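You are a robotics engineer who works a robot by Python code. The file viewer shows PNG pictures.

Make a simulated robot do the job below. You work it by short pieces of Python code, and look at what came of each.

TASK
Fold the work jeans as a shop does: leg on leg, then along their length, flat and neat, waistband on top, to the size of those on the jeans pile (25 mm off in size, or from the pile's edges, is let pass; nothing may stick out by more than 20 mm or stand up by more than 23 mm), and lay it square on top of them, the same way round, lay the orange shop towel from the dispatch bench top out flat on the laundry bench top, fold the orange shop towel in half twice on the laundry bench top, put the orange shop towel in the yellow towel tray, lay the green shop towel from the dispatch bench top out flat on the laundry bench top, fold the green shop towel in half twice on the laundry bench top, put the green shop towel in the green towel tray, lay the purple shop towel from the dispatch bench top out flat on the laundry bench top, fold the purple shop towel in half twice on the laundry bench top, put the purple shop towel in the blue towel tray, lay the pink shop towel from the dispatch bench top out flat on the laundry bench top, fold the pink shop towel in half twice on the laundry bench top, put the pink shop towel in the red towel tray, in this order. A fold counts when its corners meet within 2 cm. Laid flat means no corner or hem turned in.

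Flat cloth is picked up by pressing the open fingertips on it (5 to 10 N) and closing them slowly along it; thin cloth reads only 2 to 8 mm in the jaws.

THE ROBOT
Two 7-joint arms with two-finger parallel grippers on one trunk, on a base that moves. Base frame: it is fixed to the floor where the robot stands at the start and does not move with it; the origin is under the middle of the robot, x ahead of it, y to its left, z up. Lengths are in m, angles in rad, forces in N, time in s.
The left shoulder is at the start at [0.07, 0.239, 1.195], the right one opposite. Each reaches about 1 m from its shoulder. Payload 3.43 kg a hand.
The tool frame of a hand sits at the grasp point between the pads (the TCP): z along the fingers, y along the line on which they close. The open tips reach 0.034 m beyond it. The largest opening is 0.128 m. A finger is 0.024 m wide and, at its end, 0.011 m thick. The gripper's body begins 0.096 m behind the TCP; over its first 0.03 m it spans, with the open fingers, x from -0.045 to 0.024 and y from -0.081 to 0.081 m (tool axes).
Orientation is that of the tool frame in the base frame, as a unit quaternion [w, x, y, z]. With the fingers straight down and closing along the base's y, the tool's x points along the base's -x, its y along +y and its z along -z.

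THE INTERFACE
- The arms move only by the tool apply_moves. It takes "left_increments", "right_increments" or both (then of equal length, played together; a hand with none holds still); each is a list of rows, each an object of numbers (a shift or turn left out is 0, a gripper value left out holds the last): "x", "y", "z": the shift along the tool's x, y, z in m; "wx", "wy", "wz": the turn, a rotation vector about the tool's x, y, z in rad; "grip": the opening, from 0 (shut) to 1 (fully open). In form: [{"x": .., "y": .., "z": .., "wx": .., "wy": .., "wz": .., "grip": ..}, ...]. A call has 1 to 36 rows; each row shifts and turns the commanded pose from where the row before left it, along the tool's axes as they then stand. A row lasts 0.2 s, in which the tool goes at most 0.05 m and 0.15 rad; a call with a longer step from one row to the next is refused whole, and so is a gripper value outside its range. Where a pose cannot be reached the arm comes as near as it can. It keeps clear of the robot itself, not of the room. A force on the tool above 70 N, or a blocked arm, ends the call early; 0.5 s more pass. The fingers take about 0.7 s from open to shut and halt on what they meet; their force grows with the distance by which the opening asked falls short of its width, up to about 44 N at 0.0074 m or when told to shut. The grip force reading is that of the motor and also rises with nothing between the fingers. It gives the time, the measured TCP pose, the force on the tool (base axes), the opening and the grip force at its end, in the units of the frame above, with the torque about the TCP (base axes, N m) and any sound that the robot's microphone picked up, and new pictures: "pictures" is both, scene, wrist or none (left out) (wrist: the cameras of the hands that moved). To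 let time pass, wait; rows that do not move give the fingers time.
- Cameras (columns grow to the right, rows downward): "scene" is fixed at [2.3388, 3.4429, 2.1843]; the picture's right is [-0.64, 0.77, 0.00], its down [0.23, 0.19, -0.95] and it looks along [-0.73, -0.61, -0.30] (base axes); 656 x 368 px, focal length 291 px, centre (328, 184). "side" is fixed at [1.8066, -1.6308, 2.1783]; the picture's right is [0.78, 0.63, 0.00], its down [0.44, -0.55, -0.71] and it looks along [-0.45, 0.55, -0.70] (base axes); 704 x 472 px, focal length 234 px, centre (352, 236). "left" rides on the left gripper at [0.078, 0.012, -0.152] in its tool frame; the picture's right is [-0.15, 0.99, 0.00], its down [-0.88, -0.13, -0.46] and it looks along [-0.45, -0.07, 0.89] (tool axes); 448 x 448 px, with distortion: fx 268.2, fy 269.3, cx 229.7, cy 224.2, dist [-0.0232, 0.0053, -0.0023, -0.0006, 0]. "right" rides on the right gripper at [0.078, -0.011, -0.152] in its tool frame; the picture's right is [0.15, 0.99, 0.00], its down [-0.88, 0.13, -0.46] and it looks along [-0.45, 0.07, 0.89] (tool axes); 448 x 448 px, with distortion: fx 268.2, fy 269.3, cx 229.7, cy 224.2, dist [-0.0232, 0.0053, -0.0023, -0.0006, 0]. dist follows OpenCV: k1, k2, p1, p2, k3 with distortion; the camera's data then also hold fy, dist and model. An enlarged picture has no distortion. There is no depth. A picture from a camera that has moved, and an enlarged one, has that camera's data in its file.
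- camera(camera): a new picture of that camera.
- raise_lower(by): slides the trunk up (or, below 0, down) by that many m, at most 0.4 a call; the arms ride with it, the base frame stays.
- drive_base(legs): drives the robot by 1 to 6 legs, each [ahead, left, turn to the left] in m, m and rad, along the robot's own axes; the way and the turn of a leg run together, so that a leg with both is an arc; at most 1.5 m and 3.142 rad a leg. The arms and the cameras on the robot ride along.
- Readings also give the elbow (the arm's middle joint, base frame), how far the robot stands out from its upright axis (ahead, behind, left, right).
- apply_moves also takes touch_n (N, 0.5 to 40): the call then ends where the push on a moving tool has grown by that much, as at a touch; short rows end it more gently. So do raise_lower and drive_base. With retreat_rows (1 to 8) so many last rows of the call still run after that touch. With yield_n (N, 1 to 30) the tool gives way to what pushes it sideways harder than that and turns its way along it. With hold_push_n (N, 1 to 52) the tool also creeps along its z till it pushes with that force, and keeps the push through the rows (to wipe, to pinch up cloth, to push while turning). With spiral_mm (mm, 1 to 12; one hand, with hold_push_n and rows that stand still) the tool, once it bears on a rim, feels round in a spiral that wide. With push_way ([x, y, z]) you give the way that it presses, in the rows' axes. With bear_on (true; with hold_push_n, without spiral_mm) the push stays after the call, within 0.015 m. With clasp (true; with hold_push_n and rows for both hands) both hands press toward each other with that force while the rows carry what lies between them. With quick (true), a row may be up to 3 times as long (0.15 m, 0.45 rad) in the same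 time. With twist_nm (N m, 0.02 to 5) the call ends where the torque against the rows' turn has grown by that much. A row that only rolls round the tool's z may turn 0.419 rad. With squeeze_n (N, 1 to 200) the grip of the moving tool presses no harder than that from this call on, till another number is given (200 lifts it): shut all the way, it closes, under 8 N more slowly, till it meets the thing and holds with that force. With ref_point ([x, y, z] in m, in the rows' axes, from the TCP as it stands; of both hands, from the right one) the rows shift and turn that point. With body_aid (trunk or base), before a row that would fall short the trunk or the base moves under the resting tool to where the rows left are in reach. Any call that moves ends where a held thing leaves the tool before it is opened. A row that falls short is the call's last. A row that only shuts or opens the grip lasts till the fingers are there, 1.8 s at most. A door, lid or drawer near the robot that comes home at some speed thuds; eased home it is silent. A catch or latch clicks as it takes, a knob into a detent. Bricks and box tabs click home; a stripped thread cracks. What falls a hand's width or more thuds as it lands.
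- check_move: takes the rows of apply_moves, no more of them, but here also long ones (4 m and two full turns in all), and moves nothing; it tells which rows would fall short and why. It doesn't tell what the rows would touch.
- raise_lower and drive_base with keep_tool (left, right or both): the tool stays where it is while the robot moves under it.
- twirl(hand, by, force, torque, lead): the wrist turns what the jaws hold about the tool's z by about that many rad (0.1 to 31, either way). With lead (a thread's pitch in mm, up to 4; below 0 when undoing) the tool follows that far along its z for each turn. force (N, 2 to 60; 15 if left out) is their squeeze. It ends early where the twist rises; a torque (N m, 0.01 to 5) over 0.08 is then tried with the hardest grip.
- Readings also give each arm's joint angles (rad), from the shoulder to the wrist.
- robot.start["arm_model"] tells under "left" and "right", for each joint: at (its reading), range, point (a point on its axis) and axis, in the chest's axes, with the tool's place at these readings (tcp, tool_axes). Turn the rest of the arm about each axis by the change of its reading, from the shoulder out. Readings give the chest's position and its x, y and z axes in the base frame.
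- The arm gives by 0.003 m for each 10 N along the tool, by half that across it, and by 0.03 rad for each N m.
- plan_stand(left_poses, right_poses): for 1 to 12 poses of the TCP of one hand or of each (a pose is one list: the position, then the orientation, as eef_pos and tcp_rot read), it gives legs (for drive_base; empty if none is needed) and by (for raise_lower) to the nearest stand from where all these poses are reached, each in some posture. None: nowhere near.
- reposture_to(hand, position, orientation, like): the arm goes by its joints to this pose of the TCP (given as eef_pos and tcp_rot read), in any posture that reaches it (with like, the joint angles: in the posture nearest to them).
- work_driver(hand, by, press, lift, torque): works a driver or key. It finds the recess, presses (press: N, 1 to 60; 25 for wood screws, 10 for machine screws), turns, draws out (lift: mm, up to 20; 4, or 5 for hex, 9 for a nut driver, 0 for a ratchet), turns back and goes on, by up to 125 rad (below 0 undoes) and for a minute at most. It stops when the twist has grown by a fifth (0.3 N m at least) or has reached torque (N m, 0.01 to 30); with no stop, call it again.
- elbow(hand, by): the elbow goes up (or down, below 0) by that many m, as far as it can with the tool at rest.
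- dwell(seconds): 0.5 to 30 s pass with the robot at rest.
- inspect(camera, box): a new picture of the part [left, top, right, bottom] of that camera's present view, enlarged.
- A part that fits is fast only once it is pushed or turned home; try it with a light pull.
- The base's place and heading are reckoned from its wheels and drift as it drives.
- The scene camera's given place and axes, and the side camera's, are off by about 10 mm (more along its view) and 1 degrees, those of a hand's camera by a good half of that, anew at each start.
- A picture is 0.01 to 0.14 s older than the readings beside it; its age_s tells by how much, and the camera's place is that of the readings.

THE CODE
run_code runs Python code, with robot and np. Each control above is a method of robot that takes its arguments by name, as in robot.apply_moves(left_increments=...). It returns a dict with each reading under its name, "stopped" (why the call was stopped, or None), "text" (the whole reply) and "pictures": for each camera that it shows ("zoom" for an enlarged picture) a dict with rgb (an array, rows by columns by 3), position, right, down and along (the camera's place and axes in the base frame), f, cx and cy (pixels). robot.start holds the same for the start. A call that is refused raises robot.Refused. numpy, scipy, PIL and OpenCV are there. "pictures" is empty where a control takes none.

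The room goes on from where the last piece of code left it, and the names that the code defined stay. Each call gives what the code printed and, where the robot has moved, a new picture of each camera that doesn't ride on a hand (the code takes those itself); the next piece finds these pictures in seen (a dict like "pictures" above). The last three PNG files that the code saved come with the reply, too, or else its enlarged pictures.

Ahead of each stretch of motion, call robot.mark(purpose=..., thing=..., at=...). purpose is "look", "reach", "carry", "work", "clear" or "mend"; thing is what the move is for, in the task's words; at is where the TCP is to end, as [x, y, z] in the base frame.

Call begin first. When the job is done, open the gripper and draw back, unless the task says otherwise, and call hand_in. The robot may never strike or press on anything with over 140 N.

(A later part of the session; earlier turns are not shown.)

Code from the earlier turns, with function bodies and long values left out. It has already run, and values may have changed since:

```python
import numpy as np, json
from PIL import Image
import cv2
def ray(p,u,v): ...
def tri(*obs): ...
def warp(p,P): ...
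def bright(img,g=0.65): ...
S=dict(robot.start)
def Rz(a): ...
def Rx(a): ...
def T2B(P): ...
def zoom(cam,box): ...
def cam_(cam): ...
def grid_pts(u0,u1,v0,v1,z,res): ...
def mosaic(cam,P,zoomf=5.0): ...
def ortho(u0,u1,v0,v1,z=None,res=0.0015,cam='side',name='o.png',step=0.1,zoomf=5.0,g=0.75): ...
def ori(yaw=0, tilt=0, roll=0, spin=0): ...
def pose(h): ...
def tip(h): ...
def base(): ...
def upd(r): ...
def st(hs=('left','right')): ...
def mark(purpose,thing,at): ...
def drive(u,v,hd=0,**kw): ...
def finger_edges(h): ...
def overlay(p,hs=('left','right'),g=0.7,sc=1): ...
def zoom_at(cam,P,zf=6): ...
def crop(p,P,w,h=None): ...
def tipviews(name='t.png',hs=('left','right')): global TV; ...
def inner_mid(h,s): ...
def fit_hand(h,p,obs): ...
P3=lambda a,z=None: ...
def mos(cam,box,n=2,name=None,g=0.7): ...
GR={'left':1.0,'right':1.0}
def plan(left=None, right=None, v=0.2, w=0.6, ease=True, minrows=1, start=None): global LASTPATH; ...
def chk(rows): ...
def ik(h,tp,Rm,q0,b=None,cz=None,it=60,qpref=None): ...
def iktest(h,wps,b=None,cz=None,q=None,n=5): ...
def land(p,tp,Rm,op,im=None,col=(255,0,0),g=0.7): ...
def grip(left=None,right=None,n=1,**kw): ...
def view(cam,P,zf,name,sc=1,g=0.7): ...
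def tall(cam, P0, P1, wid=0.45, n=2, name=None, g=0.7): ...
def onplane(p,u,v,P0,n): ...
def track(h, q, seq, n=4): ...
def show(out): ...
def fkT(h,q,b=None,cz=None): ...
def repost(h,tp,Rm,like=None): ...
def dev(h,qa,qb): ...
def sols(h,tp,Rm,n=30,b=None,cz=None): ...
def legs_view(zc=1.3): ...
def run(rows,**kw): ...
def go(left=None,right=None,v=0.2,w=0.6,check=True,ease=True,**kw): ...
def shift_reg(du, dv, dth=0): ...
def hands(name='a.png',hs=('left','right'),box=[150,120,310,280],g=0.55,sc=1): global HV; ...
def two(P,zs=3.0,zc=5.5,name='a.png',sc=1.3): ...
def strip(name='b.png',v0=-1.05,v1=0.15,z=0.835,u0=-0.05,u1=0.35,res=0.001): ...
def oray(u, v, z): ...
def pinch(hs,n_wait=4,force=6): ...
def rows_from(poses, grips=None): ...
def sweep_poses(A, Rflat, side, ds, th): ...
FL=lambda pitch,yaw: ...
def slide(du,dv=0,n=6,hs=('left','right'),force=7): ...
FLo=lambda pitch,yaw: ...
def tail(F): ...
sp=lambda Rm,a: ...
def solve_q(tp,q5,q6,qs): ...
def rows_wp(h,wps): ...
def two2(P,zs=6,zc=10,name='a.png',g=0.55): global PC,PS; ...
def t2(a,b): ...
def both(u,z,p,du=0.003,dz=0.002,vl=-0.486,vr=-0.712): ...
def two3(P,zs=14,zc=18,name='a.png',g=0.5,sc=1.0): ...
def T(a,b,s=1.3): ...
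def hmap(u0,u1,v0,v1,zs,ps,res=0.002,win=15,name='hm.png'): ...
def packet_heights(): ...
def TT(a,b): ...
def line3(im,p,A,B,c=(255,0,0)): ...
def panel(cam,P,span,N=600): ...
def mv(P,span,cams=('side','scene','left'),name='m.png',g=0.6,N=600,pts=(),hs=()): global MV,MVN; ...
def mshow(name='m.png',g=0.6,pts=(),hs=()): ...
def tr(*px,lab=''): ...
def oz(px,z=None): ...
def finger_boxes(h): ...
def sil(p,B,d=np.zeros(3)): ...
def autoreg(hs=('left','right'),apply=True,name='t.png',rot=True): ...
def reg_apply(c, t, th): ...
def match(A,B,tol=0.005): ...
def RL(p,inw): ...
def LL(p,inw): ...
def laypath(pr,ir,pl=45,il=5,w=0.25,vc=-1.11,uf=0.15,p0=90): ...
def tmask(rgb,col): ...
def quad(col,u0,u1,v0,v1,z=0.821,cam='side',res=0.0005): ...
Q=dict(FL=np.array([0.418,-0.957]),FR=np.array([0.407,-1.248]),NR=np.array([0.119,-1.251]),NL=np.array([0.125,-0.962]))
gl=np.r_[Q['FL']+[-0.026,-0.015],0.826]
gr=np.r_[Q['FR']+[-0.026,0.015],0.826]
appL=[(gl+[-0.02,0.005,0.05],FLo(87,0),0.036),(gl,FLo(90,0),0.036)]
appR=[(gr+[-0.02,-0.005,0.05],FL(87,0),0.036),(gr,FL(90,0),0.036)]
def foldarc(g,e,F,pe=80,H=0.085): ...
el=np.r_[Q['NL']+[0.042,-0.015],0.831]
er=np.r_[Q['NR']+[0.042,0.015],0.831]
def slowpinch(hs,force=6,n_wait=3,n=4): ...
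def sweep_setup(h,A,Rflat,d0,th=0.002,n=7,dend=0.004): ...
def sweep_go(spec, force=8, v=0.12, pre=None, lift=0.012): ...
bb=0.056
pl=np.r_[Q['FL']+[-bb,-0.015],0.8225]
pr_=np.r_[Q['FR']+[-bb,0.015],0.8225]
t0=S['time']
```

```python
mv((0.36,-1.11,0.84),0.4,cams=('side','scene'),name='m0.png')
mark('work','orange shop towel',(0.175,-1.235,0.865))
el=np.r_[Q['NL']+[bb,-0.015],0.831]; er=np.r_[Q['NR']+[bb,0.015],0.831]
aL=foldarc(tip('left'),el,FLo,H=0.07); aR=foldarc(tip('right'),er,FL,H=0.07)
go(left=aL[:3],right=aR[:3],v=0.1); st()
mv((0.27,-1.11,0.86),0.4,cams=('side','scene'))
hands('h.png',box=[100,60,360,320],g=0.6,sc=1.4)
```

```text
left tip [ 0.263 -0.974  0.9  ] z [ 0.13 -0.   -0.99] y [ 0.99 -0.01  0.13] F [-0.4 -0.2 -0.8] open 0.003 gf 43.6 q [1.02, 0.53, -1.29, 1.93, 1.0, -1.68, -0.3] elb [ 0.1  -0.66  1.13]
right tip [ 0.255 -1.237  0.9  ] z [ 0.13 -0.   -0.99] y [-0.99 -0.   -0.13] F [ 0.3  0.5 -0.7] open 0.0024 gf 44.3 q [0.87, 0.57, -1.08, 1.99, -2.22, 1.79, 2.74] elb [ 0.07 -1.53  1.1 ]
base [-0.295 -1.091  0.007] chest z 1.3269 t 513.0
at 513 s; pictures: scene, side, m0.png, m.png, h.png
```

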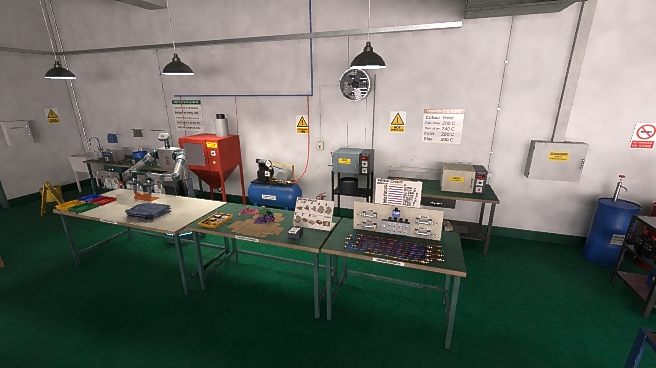

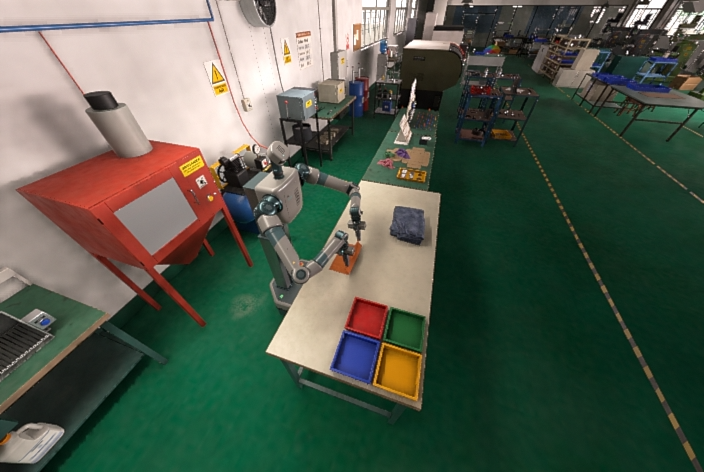

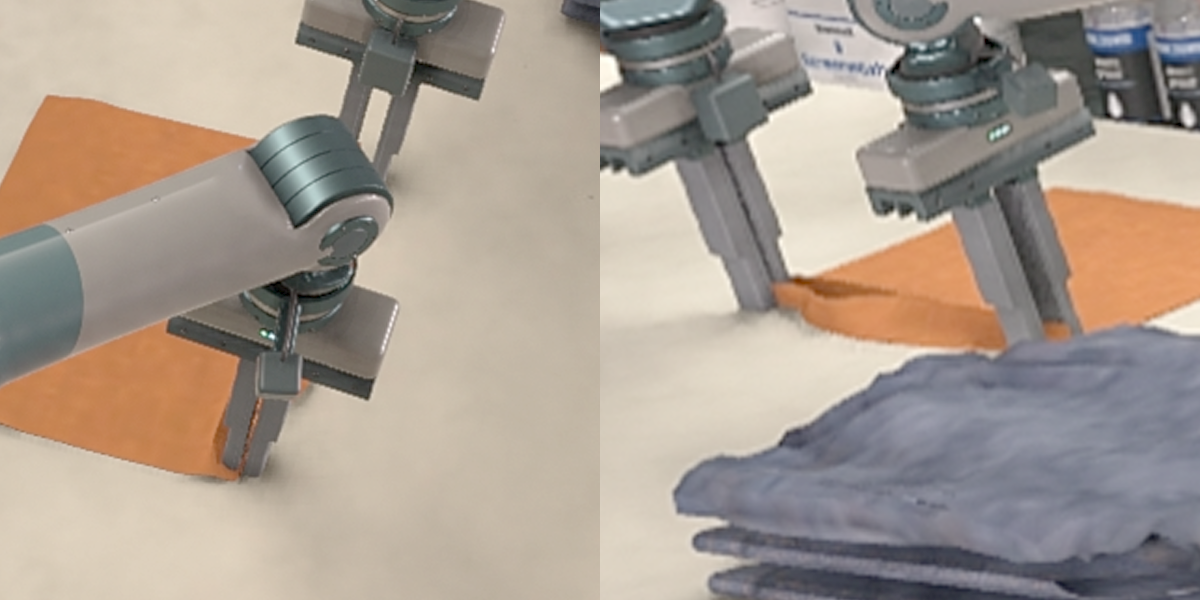

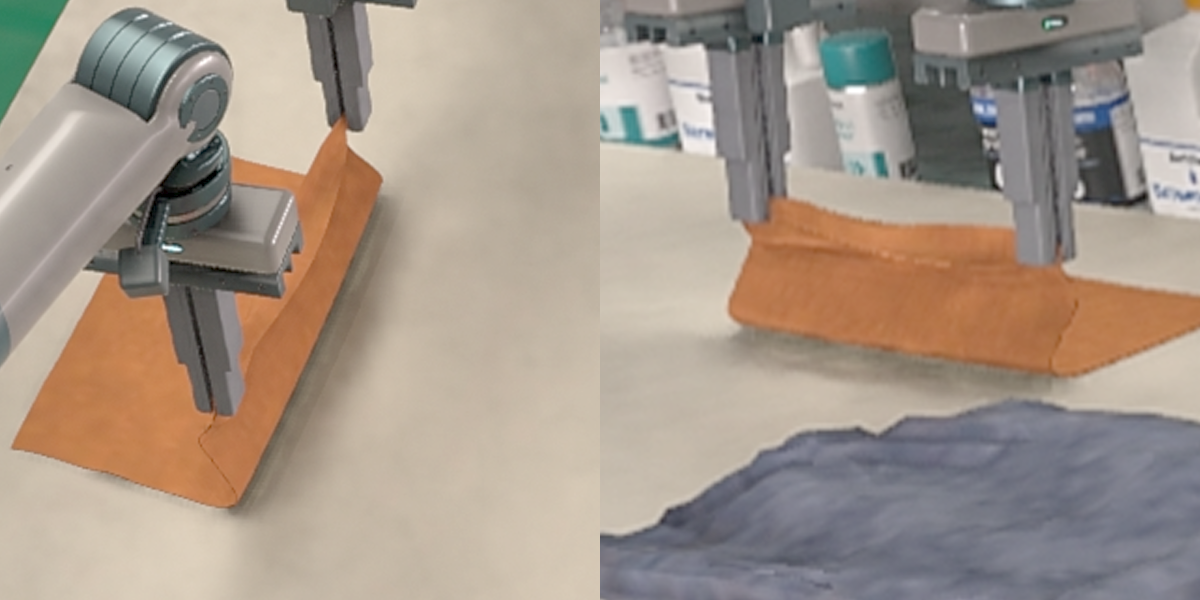

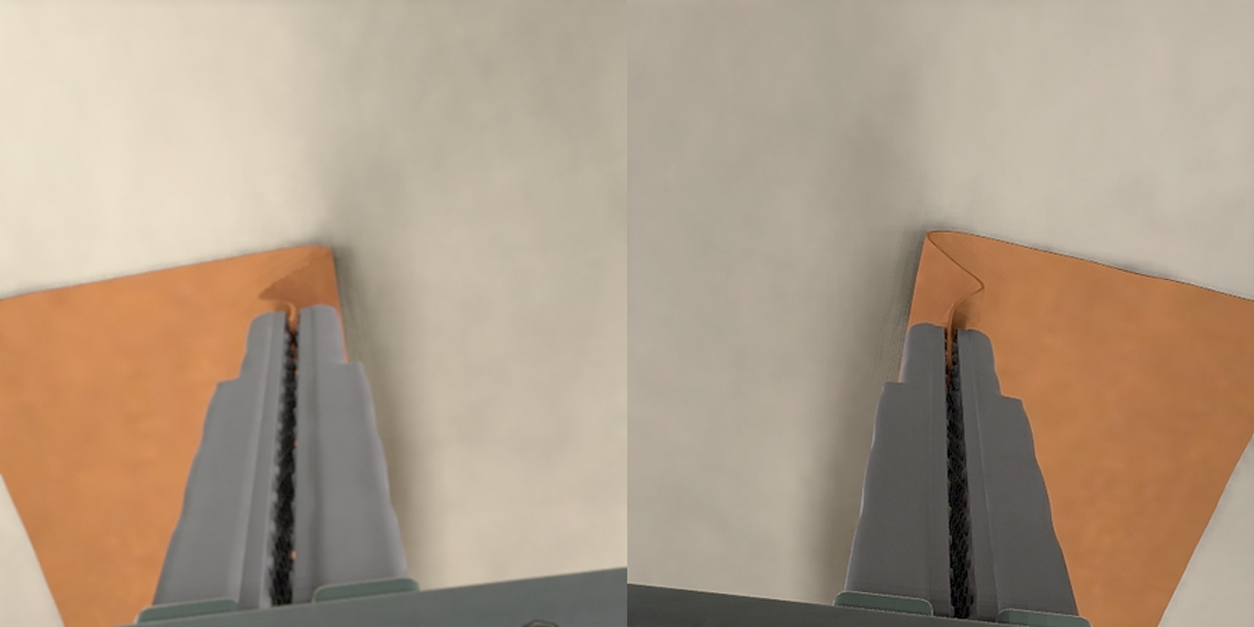

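```python
def onv(p,x,y,v): 
    o,d=ray(p,x,y); return o+d*(v-o[1])/d[1]
P=[onv(MV[0],x,y,-1.25) for x,y in [(12,447),(120,477),(215,505),(232,505),(237,497),(200,440),(215,415)]]
print(np.round(P,3)); print(np.sum(np.linalg.norm(np.diff(P,axis=0),axis=1)))
hands('h.png',box=[170,130,280,240],g=0.6,sc=1.8)
```

```text
[[ 0.116 -1.25   0.813]
 [ 0.192 -1.25   0.811]
 [ 0.257 -1.25   0.808]
 [ 0.268 -1.25   0.813]
 [ 0.272 -1.25   0.823]
 [ 0.248 -1.25   0.872]
 [ 0.258 -1.25   0.902]]
0.24972245944873162
at 513 s; pictures: h.png
```

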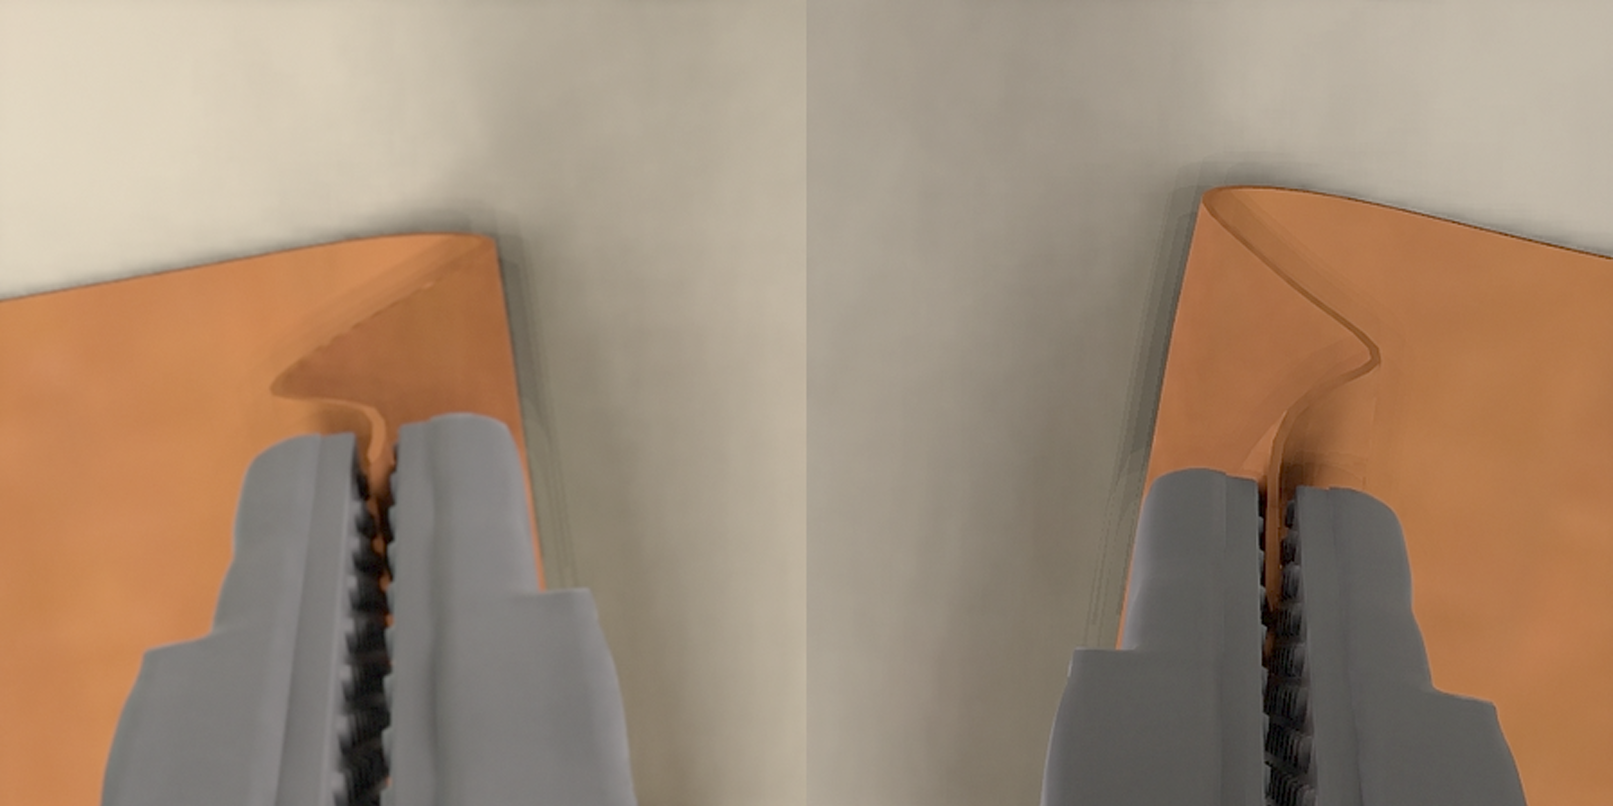

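```python
pR=HV['right']; pL=HV['left']
def hr(x,y): return (pR,x/1.8-448,y/1.8)
K=tri((MV[0],200,440),hr(1378,358)); A=tri((MV[0],237,498),hr(1207,200)); print(K,A)
q=quad('orange',0.05,0.4,-1.33,-0.9); print({k:np.round(x,4) for k,x in q.items()})
mv((0.25,-1.245,0.87),0.14,cams=('side','scene'),name='m1.png'); M1=MV
mv((0.26,-0.97,0.87),0.14,cams=('side','scene'),name='m2.png'); M2=MV
```

```text
(array([ 0.24884006, -1.253461  ,  0.87685385]), [0.0004, 0.0004]) (array([ 0.27467392, -1.25732338,  0.83258847]), [0.0002, 0.0002])
{'FL': array([ 0.2408, -0.901 ]), 'FR': array([ 0.2717, -1.2562]), 'NR': array([ 0.1195, -1.2552]), 'NL': array([ 0.2352, -0.901 ])}
at 513 s; pictures: m1.png, m2.png
```

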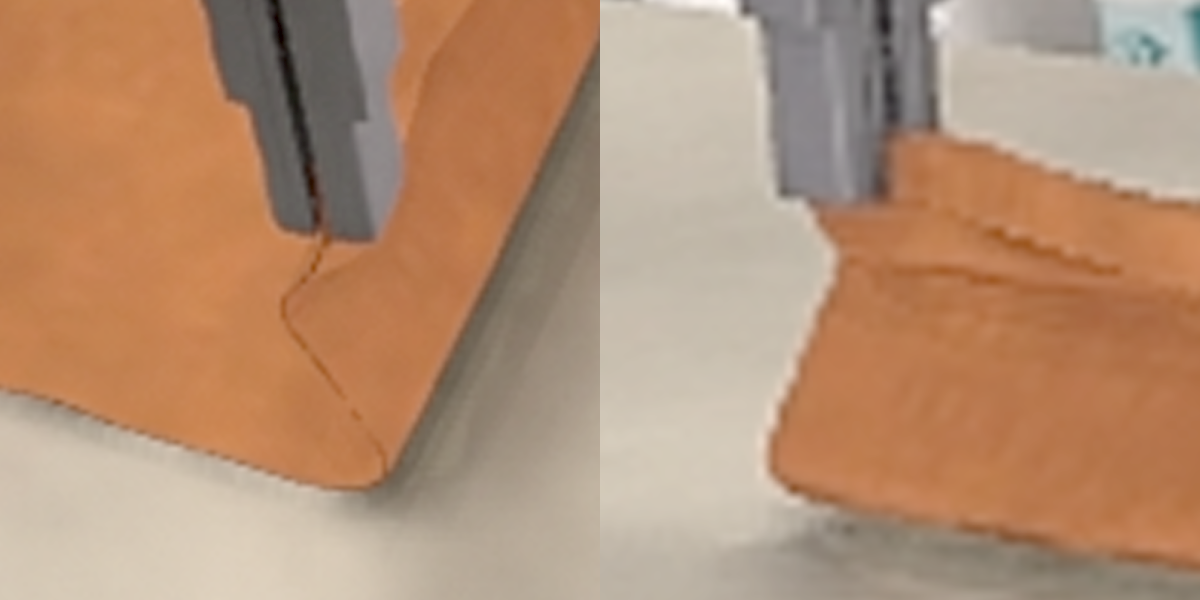

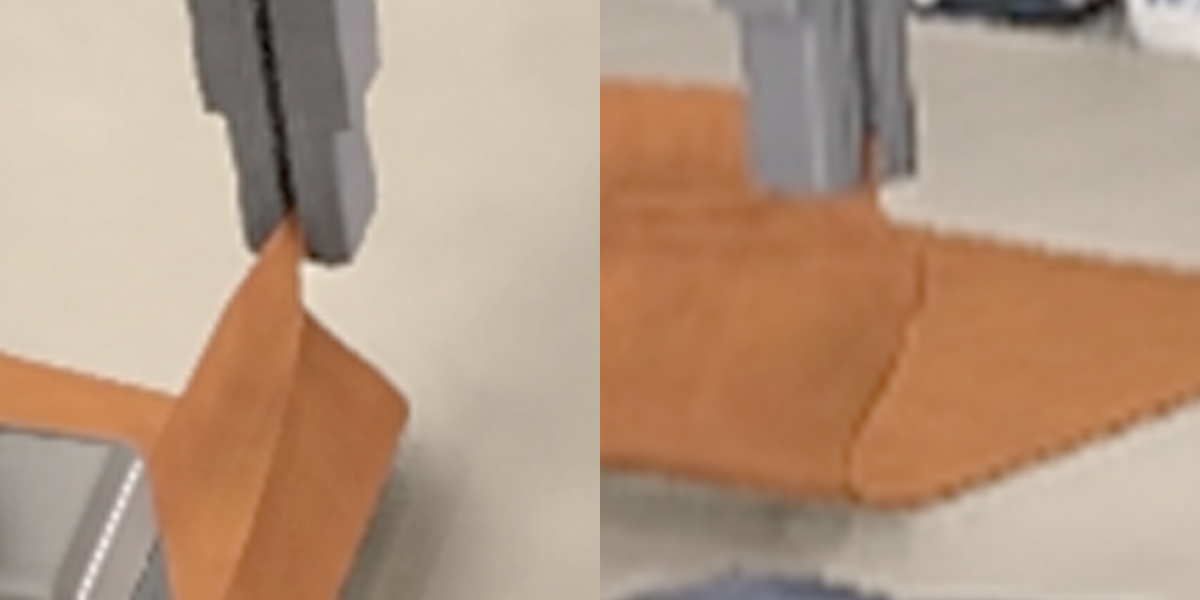

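```python
print(tri((M2[0],408,405),(pL,493/1.8,243/1.8)), tri((M2[1],250,490),(pL,493/1.8,243/1.8)))
print(tri((M2[1],325,270),(pL,272/1.8,388/1.8)), tri((M2[1],285,215),(pL,372/1.8,410/1.8)))
print(tip('left'),tip('right'))
pl_=cam_('left'); Image.fromarray(cv2.resize(bright(pl_['rgb'],0.6),None,fx=2,fy=2)).save('h.png')
print({k:np.round(x,4) for k,x in quad('orange',0.05,0.2,-1.05,-0.9,cam='left').items()})
print({k:np.round(x,4) for k,x in quad('orange',0.05,0.2,-1.33,-1.15,cam='right').items()})
```

```text
(array([ 0.28669312, -0.96325311,  0.836281  ]), [0.0014, 0.0014]) (array([ 0.28804732, -0.96328327,  0.83339603]), [0.0004, 0.0004])
(array([ 0.2572092 , -0.96364176,  0.87681847]), [0.0, 0.0]) (array([ 0.26618234, -0.96215959,  0.89387347]), [0.0006, 0.0006])
[ 0.26254659 -0.97375775  0.89988912] [ 0.25481652 -1.23695011  0.89960411]
{'FL': array([ 0.1994, -0.9631]), 'FR': array([ 0.1994, -1.0494]), 'NR': array([ 0.1286, -1.0494]), 'NL': array([ 0.131 , -0.9658])}
{'FL': array([ 0.1994, -1.1506]), 'FR': array([ 0.1994, -1.2554]), 'NR': array([ 0.119 , -1.2534]), 'NL': array([ 0.1221, -1.1506])}
at 513 s; pictures: h.png
```

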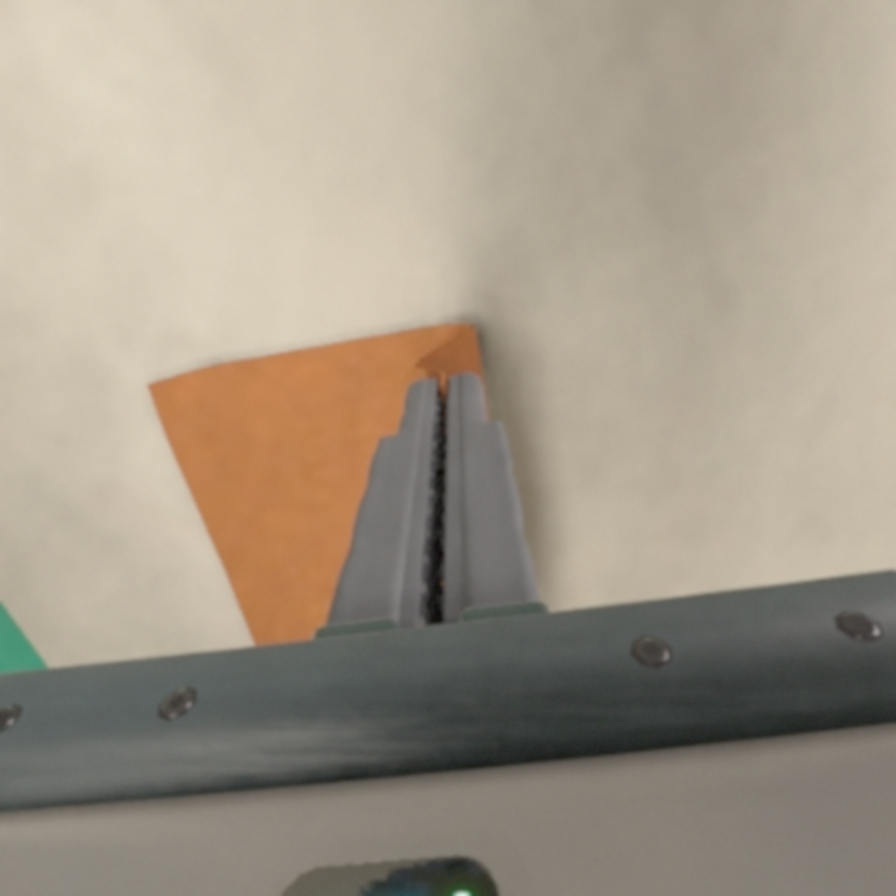

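```python
el=np.array([0.173,-0.976,0.831]); er=np.array([0.167,-1.237,0.831])
aL=[(el+[0.04,0,0.052],FLo(76,0),None),(el+[0.008,0,0.016],FLo(73,0),None),(el,FLo(72,0),None)]
aR=[(er+[0.04,0,0.052],FL(76,0),None),(er+[0.008,0,0.016],FL(73,0),None),(er,FL(72,0),None)]
go(left=aL,right=aR,v=0.1); st()
hands('h0.png',box=[100,60,360,320],g=0.6,sc=1.2)
mark('clear','orange shop towel',(0.2,-1.27,0.95))
go(left=[(el+[-0.008,0,0.008],FLo(76,0),0.035),(el+[-0.02,0.003,0.022],FLo(80,0),0.07),(el+[0.0,0.02,0.075],FLo(83,0),0.07)],right=[(er+[-0.008,0,0.008],FL(76,0),0.035),(er+[-0.02,-0.003,0.022],FL(80,0),0.07),(er+[0.0,-0.02,0.075],FL(83,0),0.07)],v=0.07)
hands('h.png',box=[60,40,400,380],g=0.6,sc=1.4)
mv((0.2,-1.11,0.83),0.4,cams=('side','scene'))
```

```text
left tip [ 0.172 -0.977  0.83 ] z [ 0.31  0.   -0.95] y [0.95 0.   0.31] F [ 1.  -0.4  1.6] open 0.0031 gf 44.3 q [0.82, 0.58, -1.45, 2.2, 0.56, -1.66, -0.07] elb [ 0.05 -0.64  1.07]
right tip [ 0.167 -1.237  0.83 ] z [ 0.31 -0.   -0.95] y [-0.95 -0.   -0.31] F [ 0.4 -0.3  0. ] open 0.0024 gf 43.9 q [0.64, 0.65, -1.23, 2.24, -2.63, 1.7, 2.91] elb [-0.   -1.56  1.04]
base [-0.295 -1.091  0.007] chest z 1.3252 t 515.1
at 517 s; pictures: scene, side, h0.png, h.png, m.png
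```

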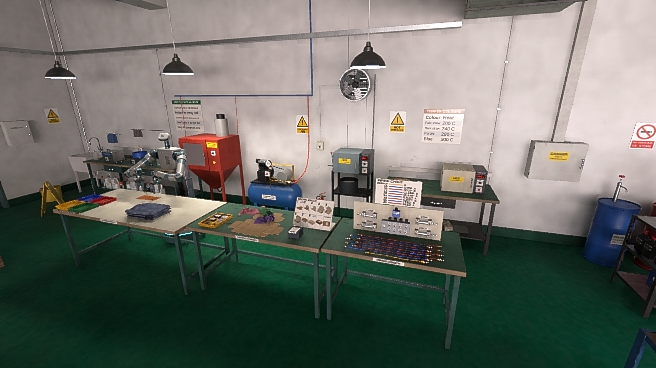

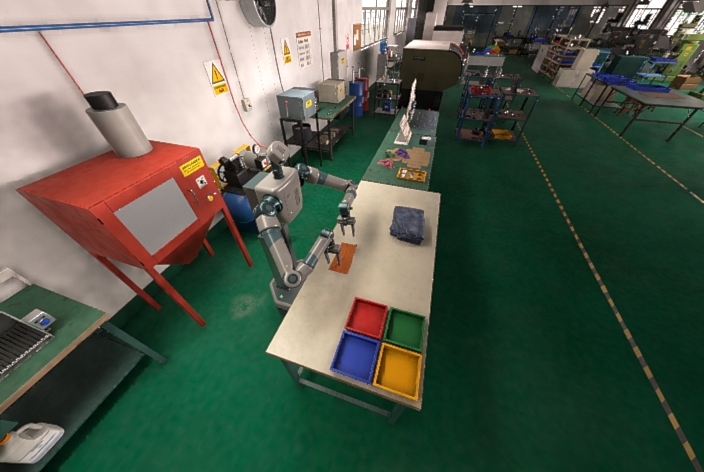

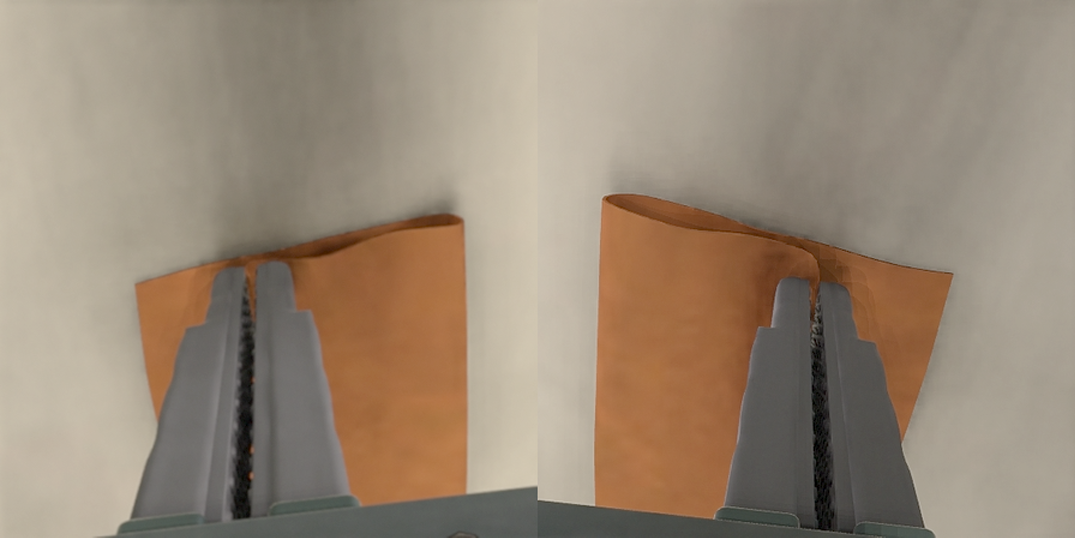

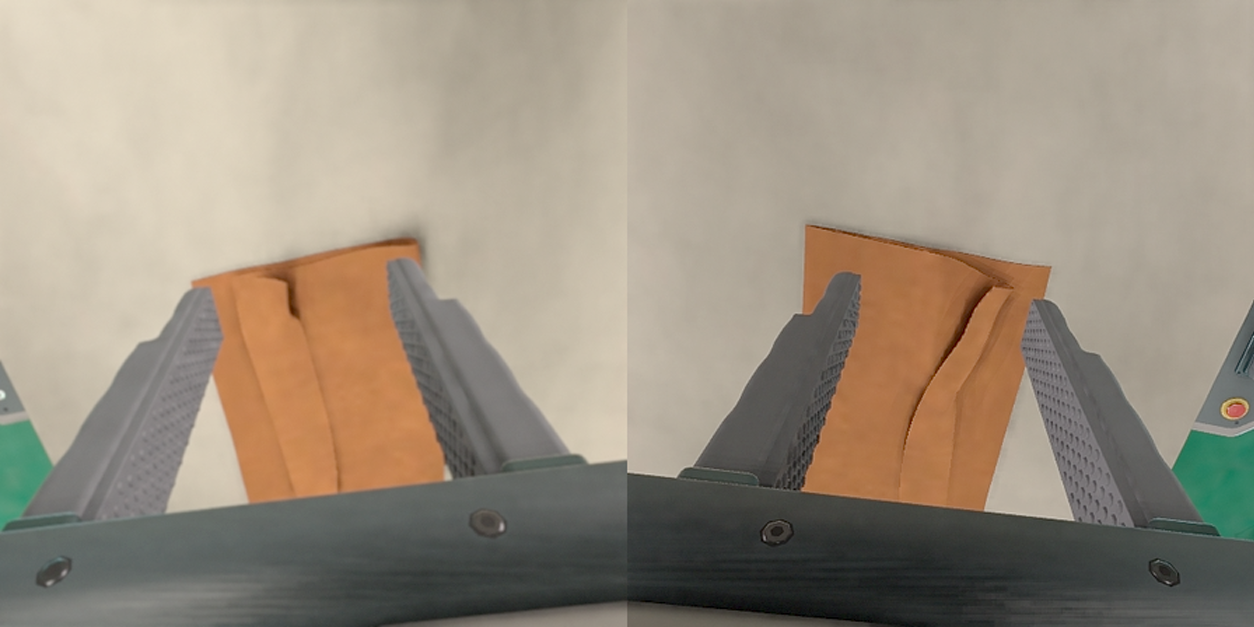

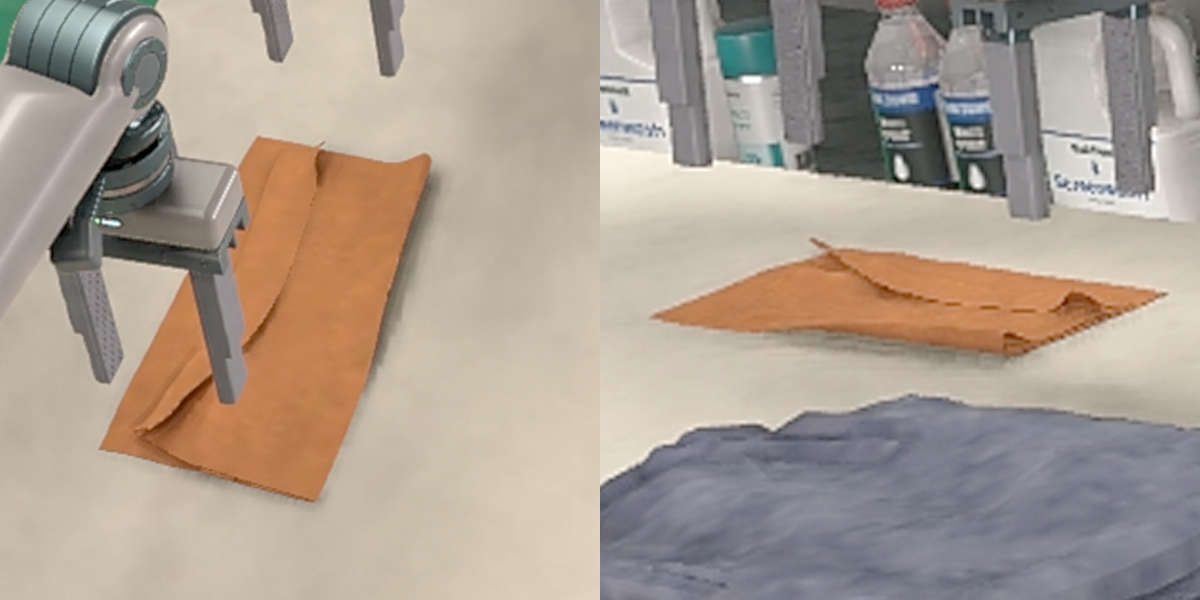

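```python
mv((0.17,-0.975,0.83),0.13,cams=('side','scene','left'),name='m1.png'); M1=MV
mv((0.16,-1.235,0.83),0.13,cams=('side','scene','right'),name='m2.png'); M2=MV
```

```text
at 517 s; pictures: m1.png, m2.png
```

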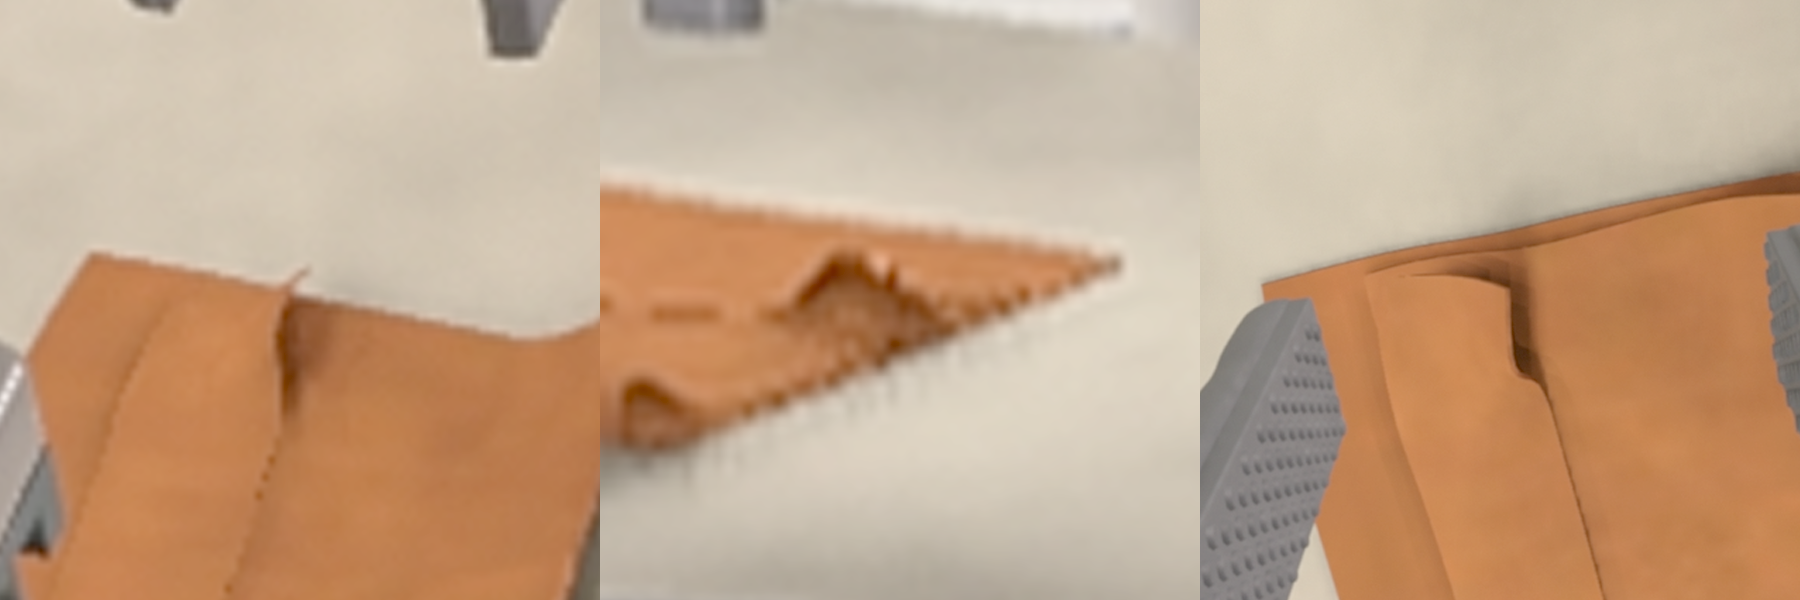

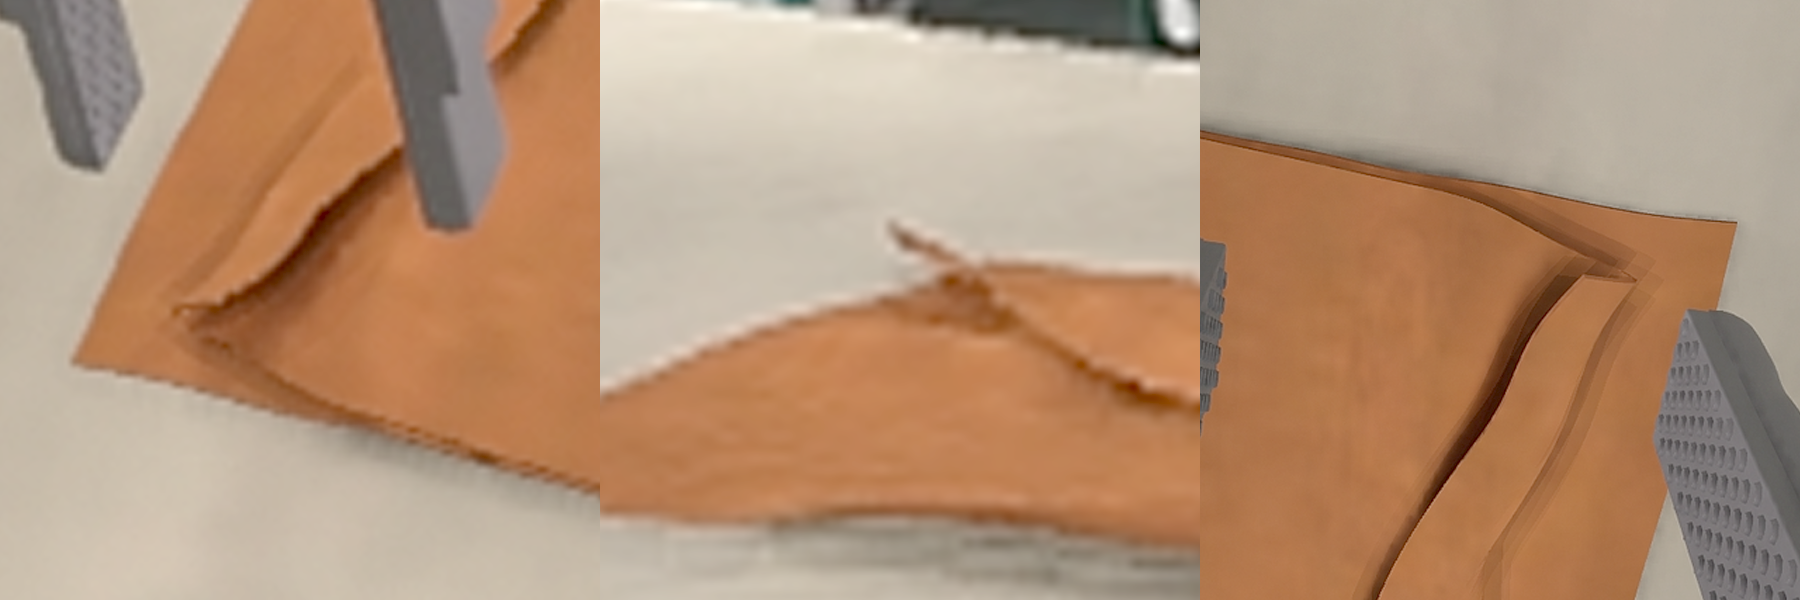

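```python
MV=M1; tr((310,268),(1509,287),lab='L corner'); tr((310,268),(890,265),lab='L corner s'); tr((170,290),(1366,275),lab='L crease'); tr((92,253),(1263,285),lab='NL'); print(np.round(oz((1545,395),0.825),3),np.round(oz((1600,595),0.825),3),np.round(oz((1452,595),0.825),3))
MV=M2; tr((215,303),(1583,276),lab='R corner'); tr((215,303),(890,225),lab='R corner s'); tr((175,310),(1636,280),lab='R crease'); tr((73,360),(1736,223),lab='NR'); print(np.round(oz((1382,595),0.828),3),np.round(oz((1502,570),0.825),3))
ortho(0.08,0.32,-1.3,-0.92,z=0.824,res=0.0004,name='o.png',step=0.02)
```

```text
L corner [ 0.172 -0.971  0.836] [0.0007, 0.0007]
L corner s [ 0.172 -0.973  0.839] [0.0001, 0.0001]
L crease [ 0.14  -0.969  0.817] [0.002, 0.002]
NL [ 0.119 -0.966  0.819] [0.0005, 0.0005]
[ 0.176 -1.001  0.825] [ 0.181 -1.058  0.825] [ 0.145 -1.05   0.825]
R corner [ 0.144 -1.245  0.835] [0.0005, 0.0005]
R corner s [ 0.147 -1.25   0.841] [0.0005, 0.0005]
R crease [ 0.133 -1.243  0.825] [0.001, 0.001]
NR [ 0.114 -1.258  0.819] [0.0011, 0.0011]
[ 0.175 -1.152  0.828] [ 0.147 -1.164  0.825]
at 517 s; pictures: o.png
```

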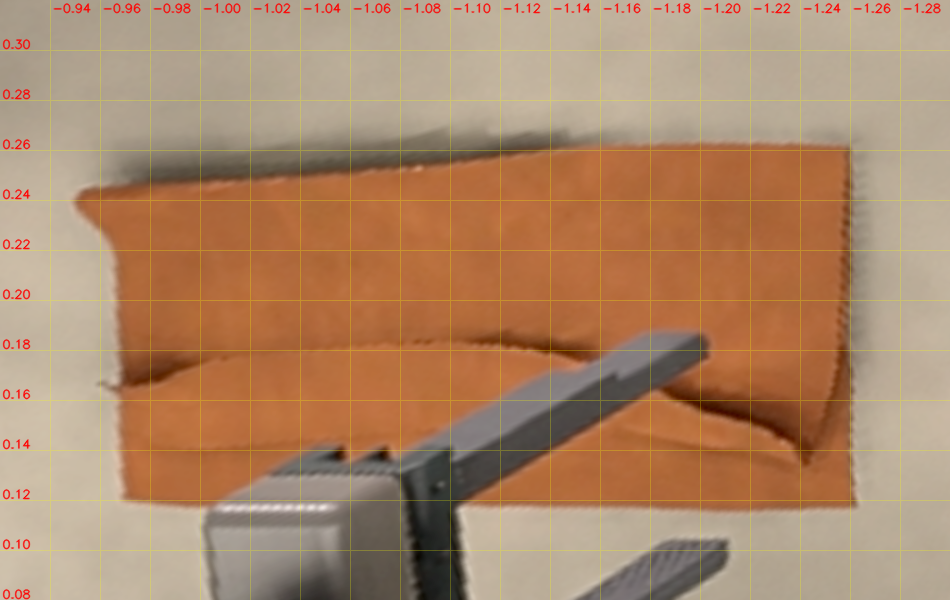

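```python
def spread_poses(A,Rflat,dirn,ds,dz):
    # A: pinning finger's inner tip edge; dirn: from it toward the moving finger; dz: how much higher the moving finger rides
    side=1 if Rflat[:,1]@np.array(dirn)>0 else -1; out=[]
    for d,h_ in zip(ds,dz):
        t=np.arcsin(np.clip(h_/(d+0.011),-0.2,0.2)); Rm=Rflat@Rx(t)
        if (Rm[:,1]*side)[2]*t<0: Rm=Rflat@Rx(-t)
        out.append((np.array(A)+side*Rm[:,1]*d/2,Rm))
    return out
def wipe(spec,force=5,n=10,v=0.1,pre=None):
    W={};PP={}
    for h,(A,dirn,Rf,d0,d1,dz) in spec.items():
        ds=np.linspace(d0,d1,n+1); ps=spread_poses(A,Rf,dirn,ds,np.interp(np.linspace(0,1,n+1),np.linspace(0,1,len(dz)),dz)); PP[h]=(ps,ds)
        W[h]=(pre[h] if pre else [])+[(ps[0][0]+[0,0,0.03],ps[0][1],d0),(ps[0][0]+[0,0,0.002],ps[0][1],d0)]
    go(**W,v=v)
    return run({h:[dict() for _ in range(3)]+rows_from(ps,list(ds[1:]))+[dict()] for h,(ps,ds) in PP.items()},hold_push_n=force)
mark('mend','orange shop towel',(0.14,-1.228,0.86))
r=wipe({'left':((0.197,-0.982,0.824),(-1,0,0),FLo(90,0),0.005,0.105,(0.001,0.002,0.002,0.001,0.0)),'right':((0.179,-1.228,0.824),(-1,0,0),FL(90,0),0.005,0.085,(0.001,0.002,0.002,0.001,0.0))})
st()
hands('h.png',box=[60,40,400,380],g=0.6,sc=1.4)
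mv((0.17,-1.11,0.83),0.4,cams=('side','scene'))
```

```text
left tip [ 0.142 -0.983  0.822] z [ 0.01 -0.   -1.  ] y [ 1.   -0.    0.01] F [ 0.7 -0.6  3.6] open 0.1046 gf 0.3 q [0.85, 0.55, -1.38, 2.07, 0.93, -1.66, -0.15] elb [ 0.06 -0.65  1.08]
right tip [ 0.137 -1.226  0.823] z [ 0.01  0.   -1.  ] y [-1.    0.   -0.01] F [0.6 1.  4.2] open 0.0849 gf 1.2 q [0.67, 0.59, -1.15, 2.11, -2.28, 1.78, 2.86] elb [ 0.02 -1.54  1.04]
base [-0.295 -1.091  0.007] chest z 1.3273 t 522.3
at 522 s; pictures: scene, side, h.png, m.png
```

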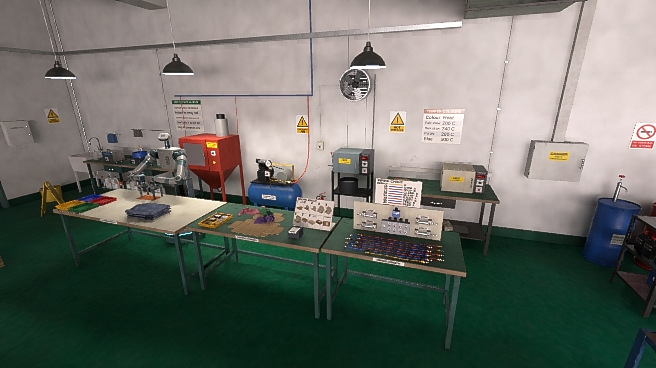

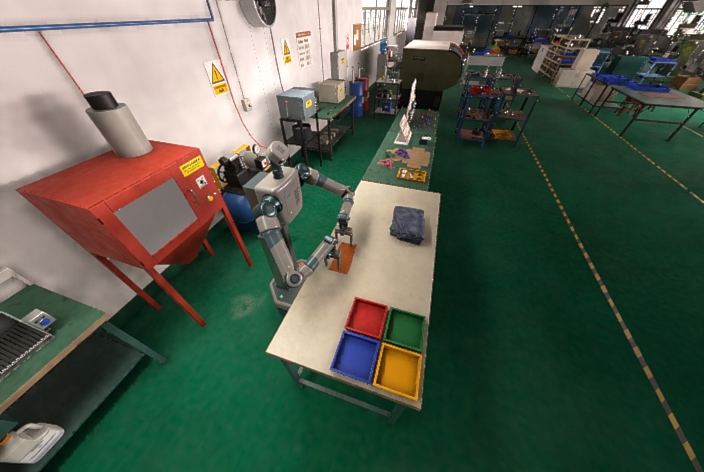

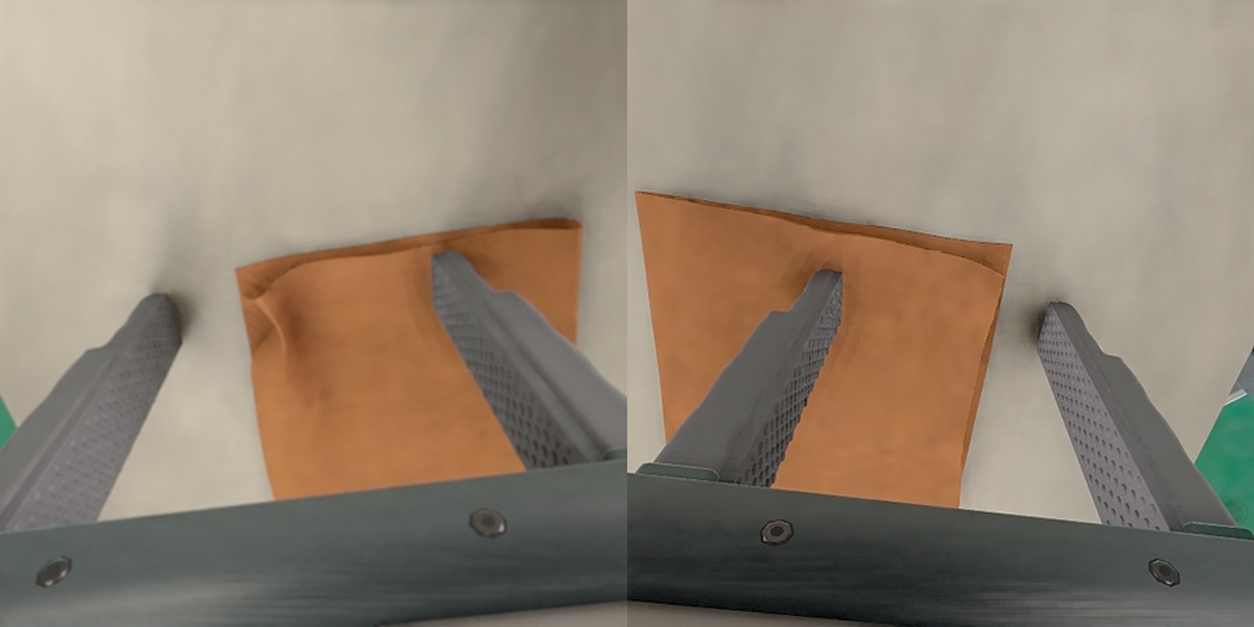

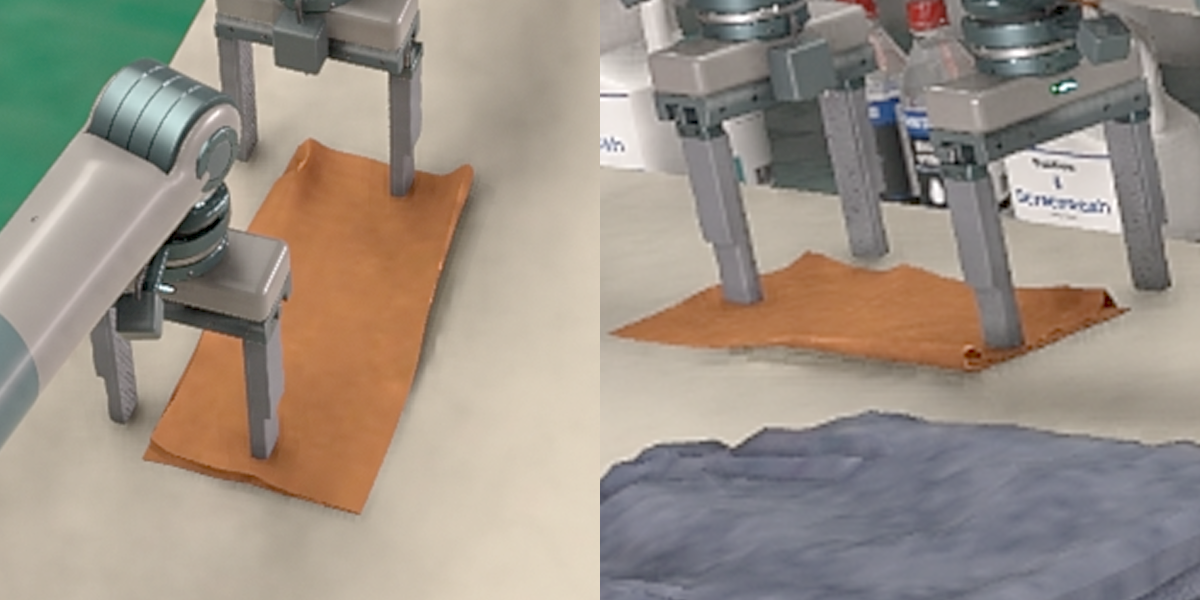

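```python
mv((0.125,-0.975,0.825),0.08,cams=('side','left'),name='m1.png',N=500); M1=MV
mv((0.125,-1.245,0.825),0.08,cams=('side','right'),name='m2.png',N=500); M2=MV
Image.fromarray(np.hstack([np.array(Image.open('m1.png')),np.array(Image.open('m2.png'))])).save('m.png')
def relto(P,Rm,b2):
    # a pose wanted with the base at b2=(u,v,heading deg), as seen from the base where it stands now
    b=base(); R1=Rz(b[2])@Rz(-np.radians(b2[2])); return R1@(np.array(P)-[b2[0],b2[1],0])+[b[0],b[1],0],R1@Rm
for b2 in ((-0.29,-1.55,30),(-0.29,-1.45,45),(-0.29,-1.62,20)):
  for p1,p2 in ((30,50),(45,60),(60,65)):
    W=[((0.15,-1.2,0.92),ori(110),None),((0.185,-1.11,0.83),ori(180),None),((0.185,-1.11,0.97),ori(180),None),((0.185,-1.2,0.84),Rx(np.radians(45))@ori(180),None),((0.25,-1.25,1.0),Rx(np.radians(40))@ori(180),None)]
    W+=[relto((0.6,-1.76,1.0),FL(p1+10,20),b2),relto((0.75,-1.76,0.94),FL(p1,0),b2),relto((0.67,-1.76,0.84),FL(p2,0),b2)]
    print(b2,p1,p2,chk(plan(right=W))['text'][:160])
```

```text
(-0.29, -1.55, 30) 30 50 every row is in reach
(-0.29, -1.55, 30) 45 60 every row is in reach
(-0.29, -1.55, 30) 60 65 every row is in reach
(-0.29, -1.45, 45) 30 50 every row is in reach
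(-0.29, -1.45, 45) 45 60 every row is in reach
(-0.29, -1.45, 45) 60 65 every row is in reach
(-0.29, -1.62, 20) 30 50 every row is in reach
(-0.29, -1.62, 20) 45 60 every row is in reach
(-0.29, -1.62, 20) 60 65 right hand would fall short: row 27, 28 (row 27: the arm is stretched; short by 0.021 m and 0.052 rad; another posture of the arm reaches the last pose; with bo
at 522 s; pictures: scene, side, m1.png, m2.png, m.png
```

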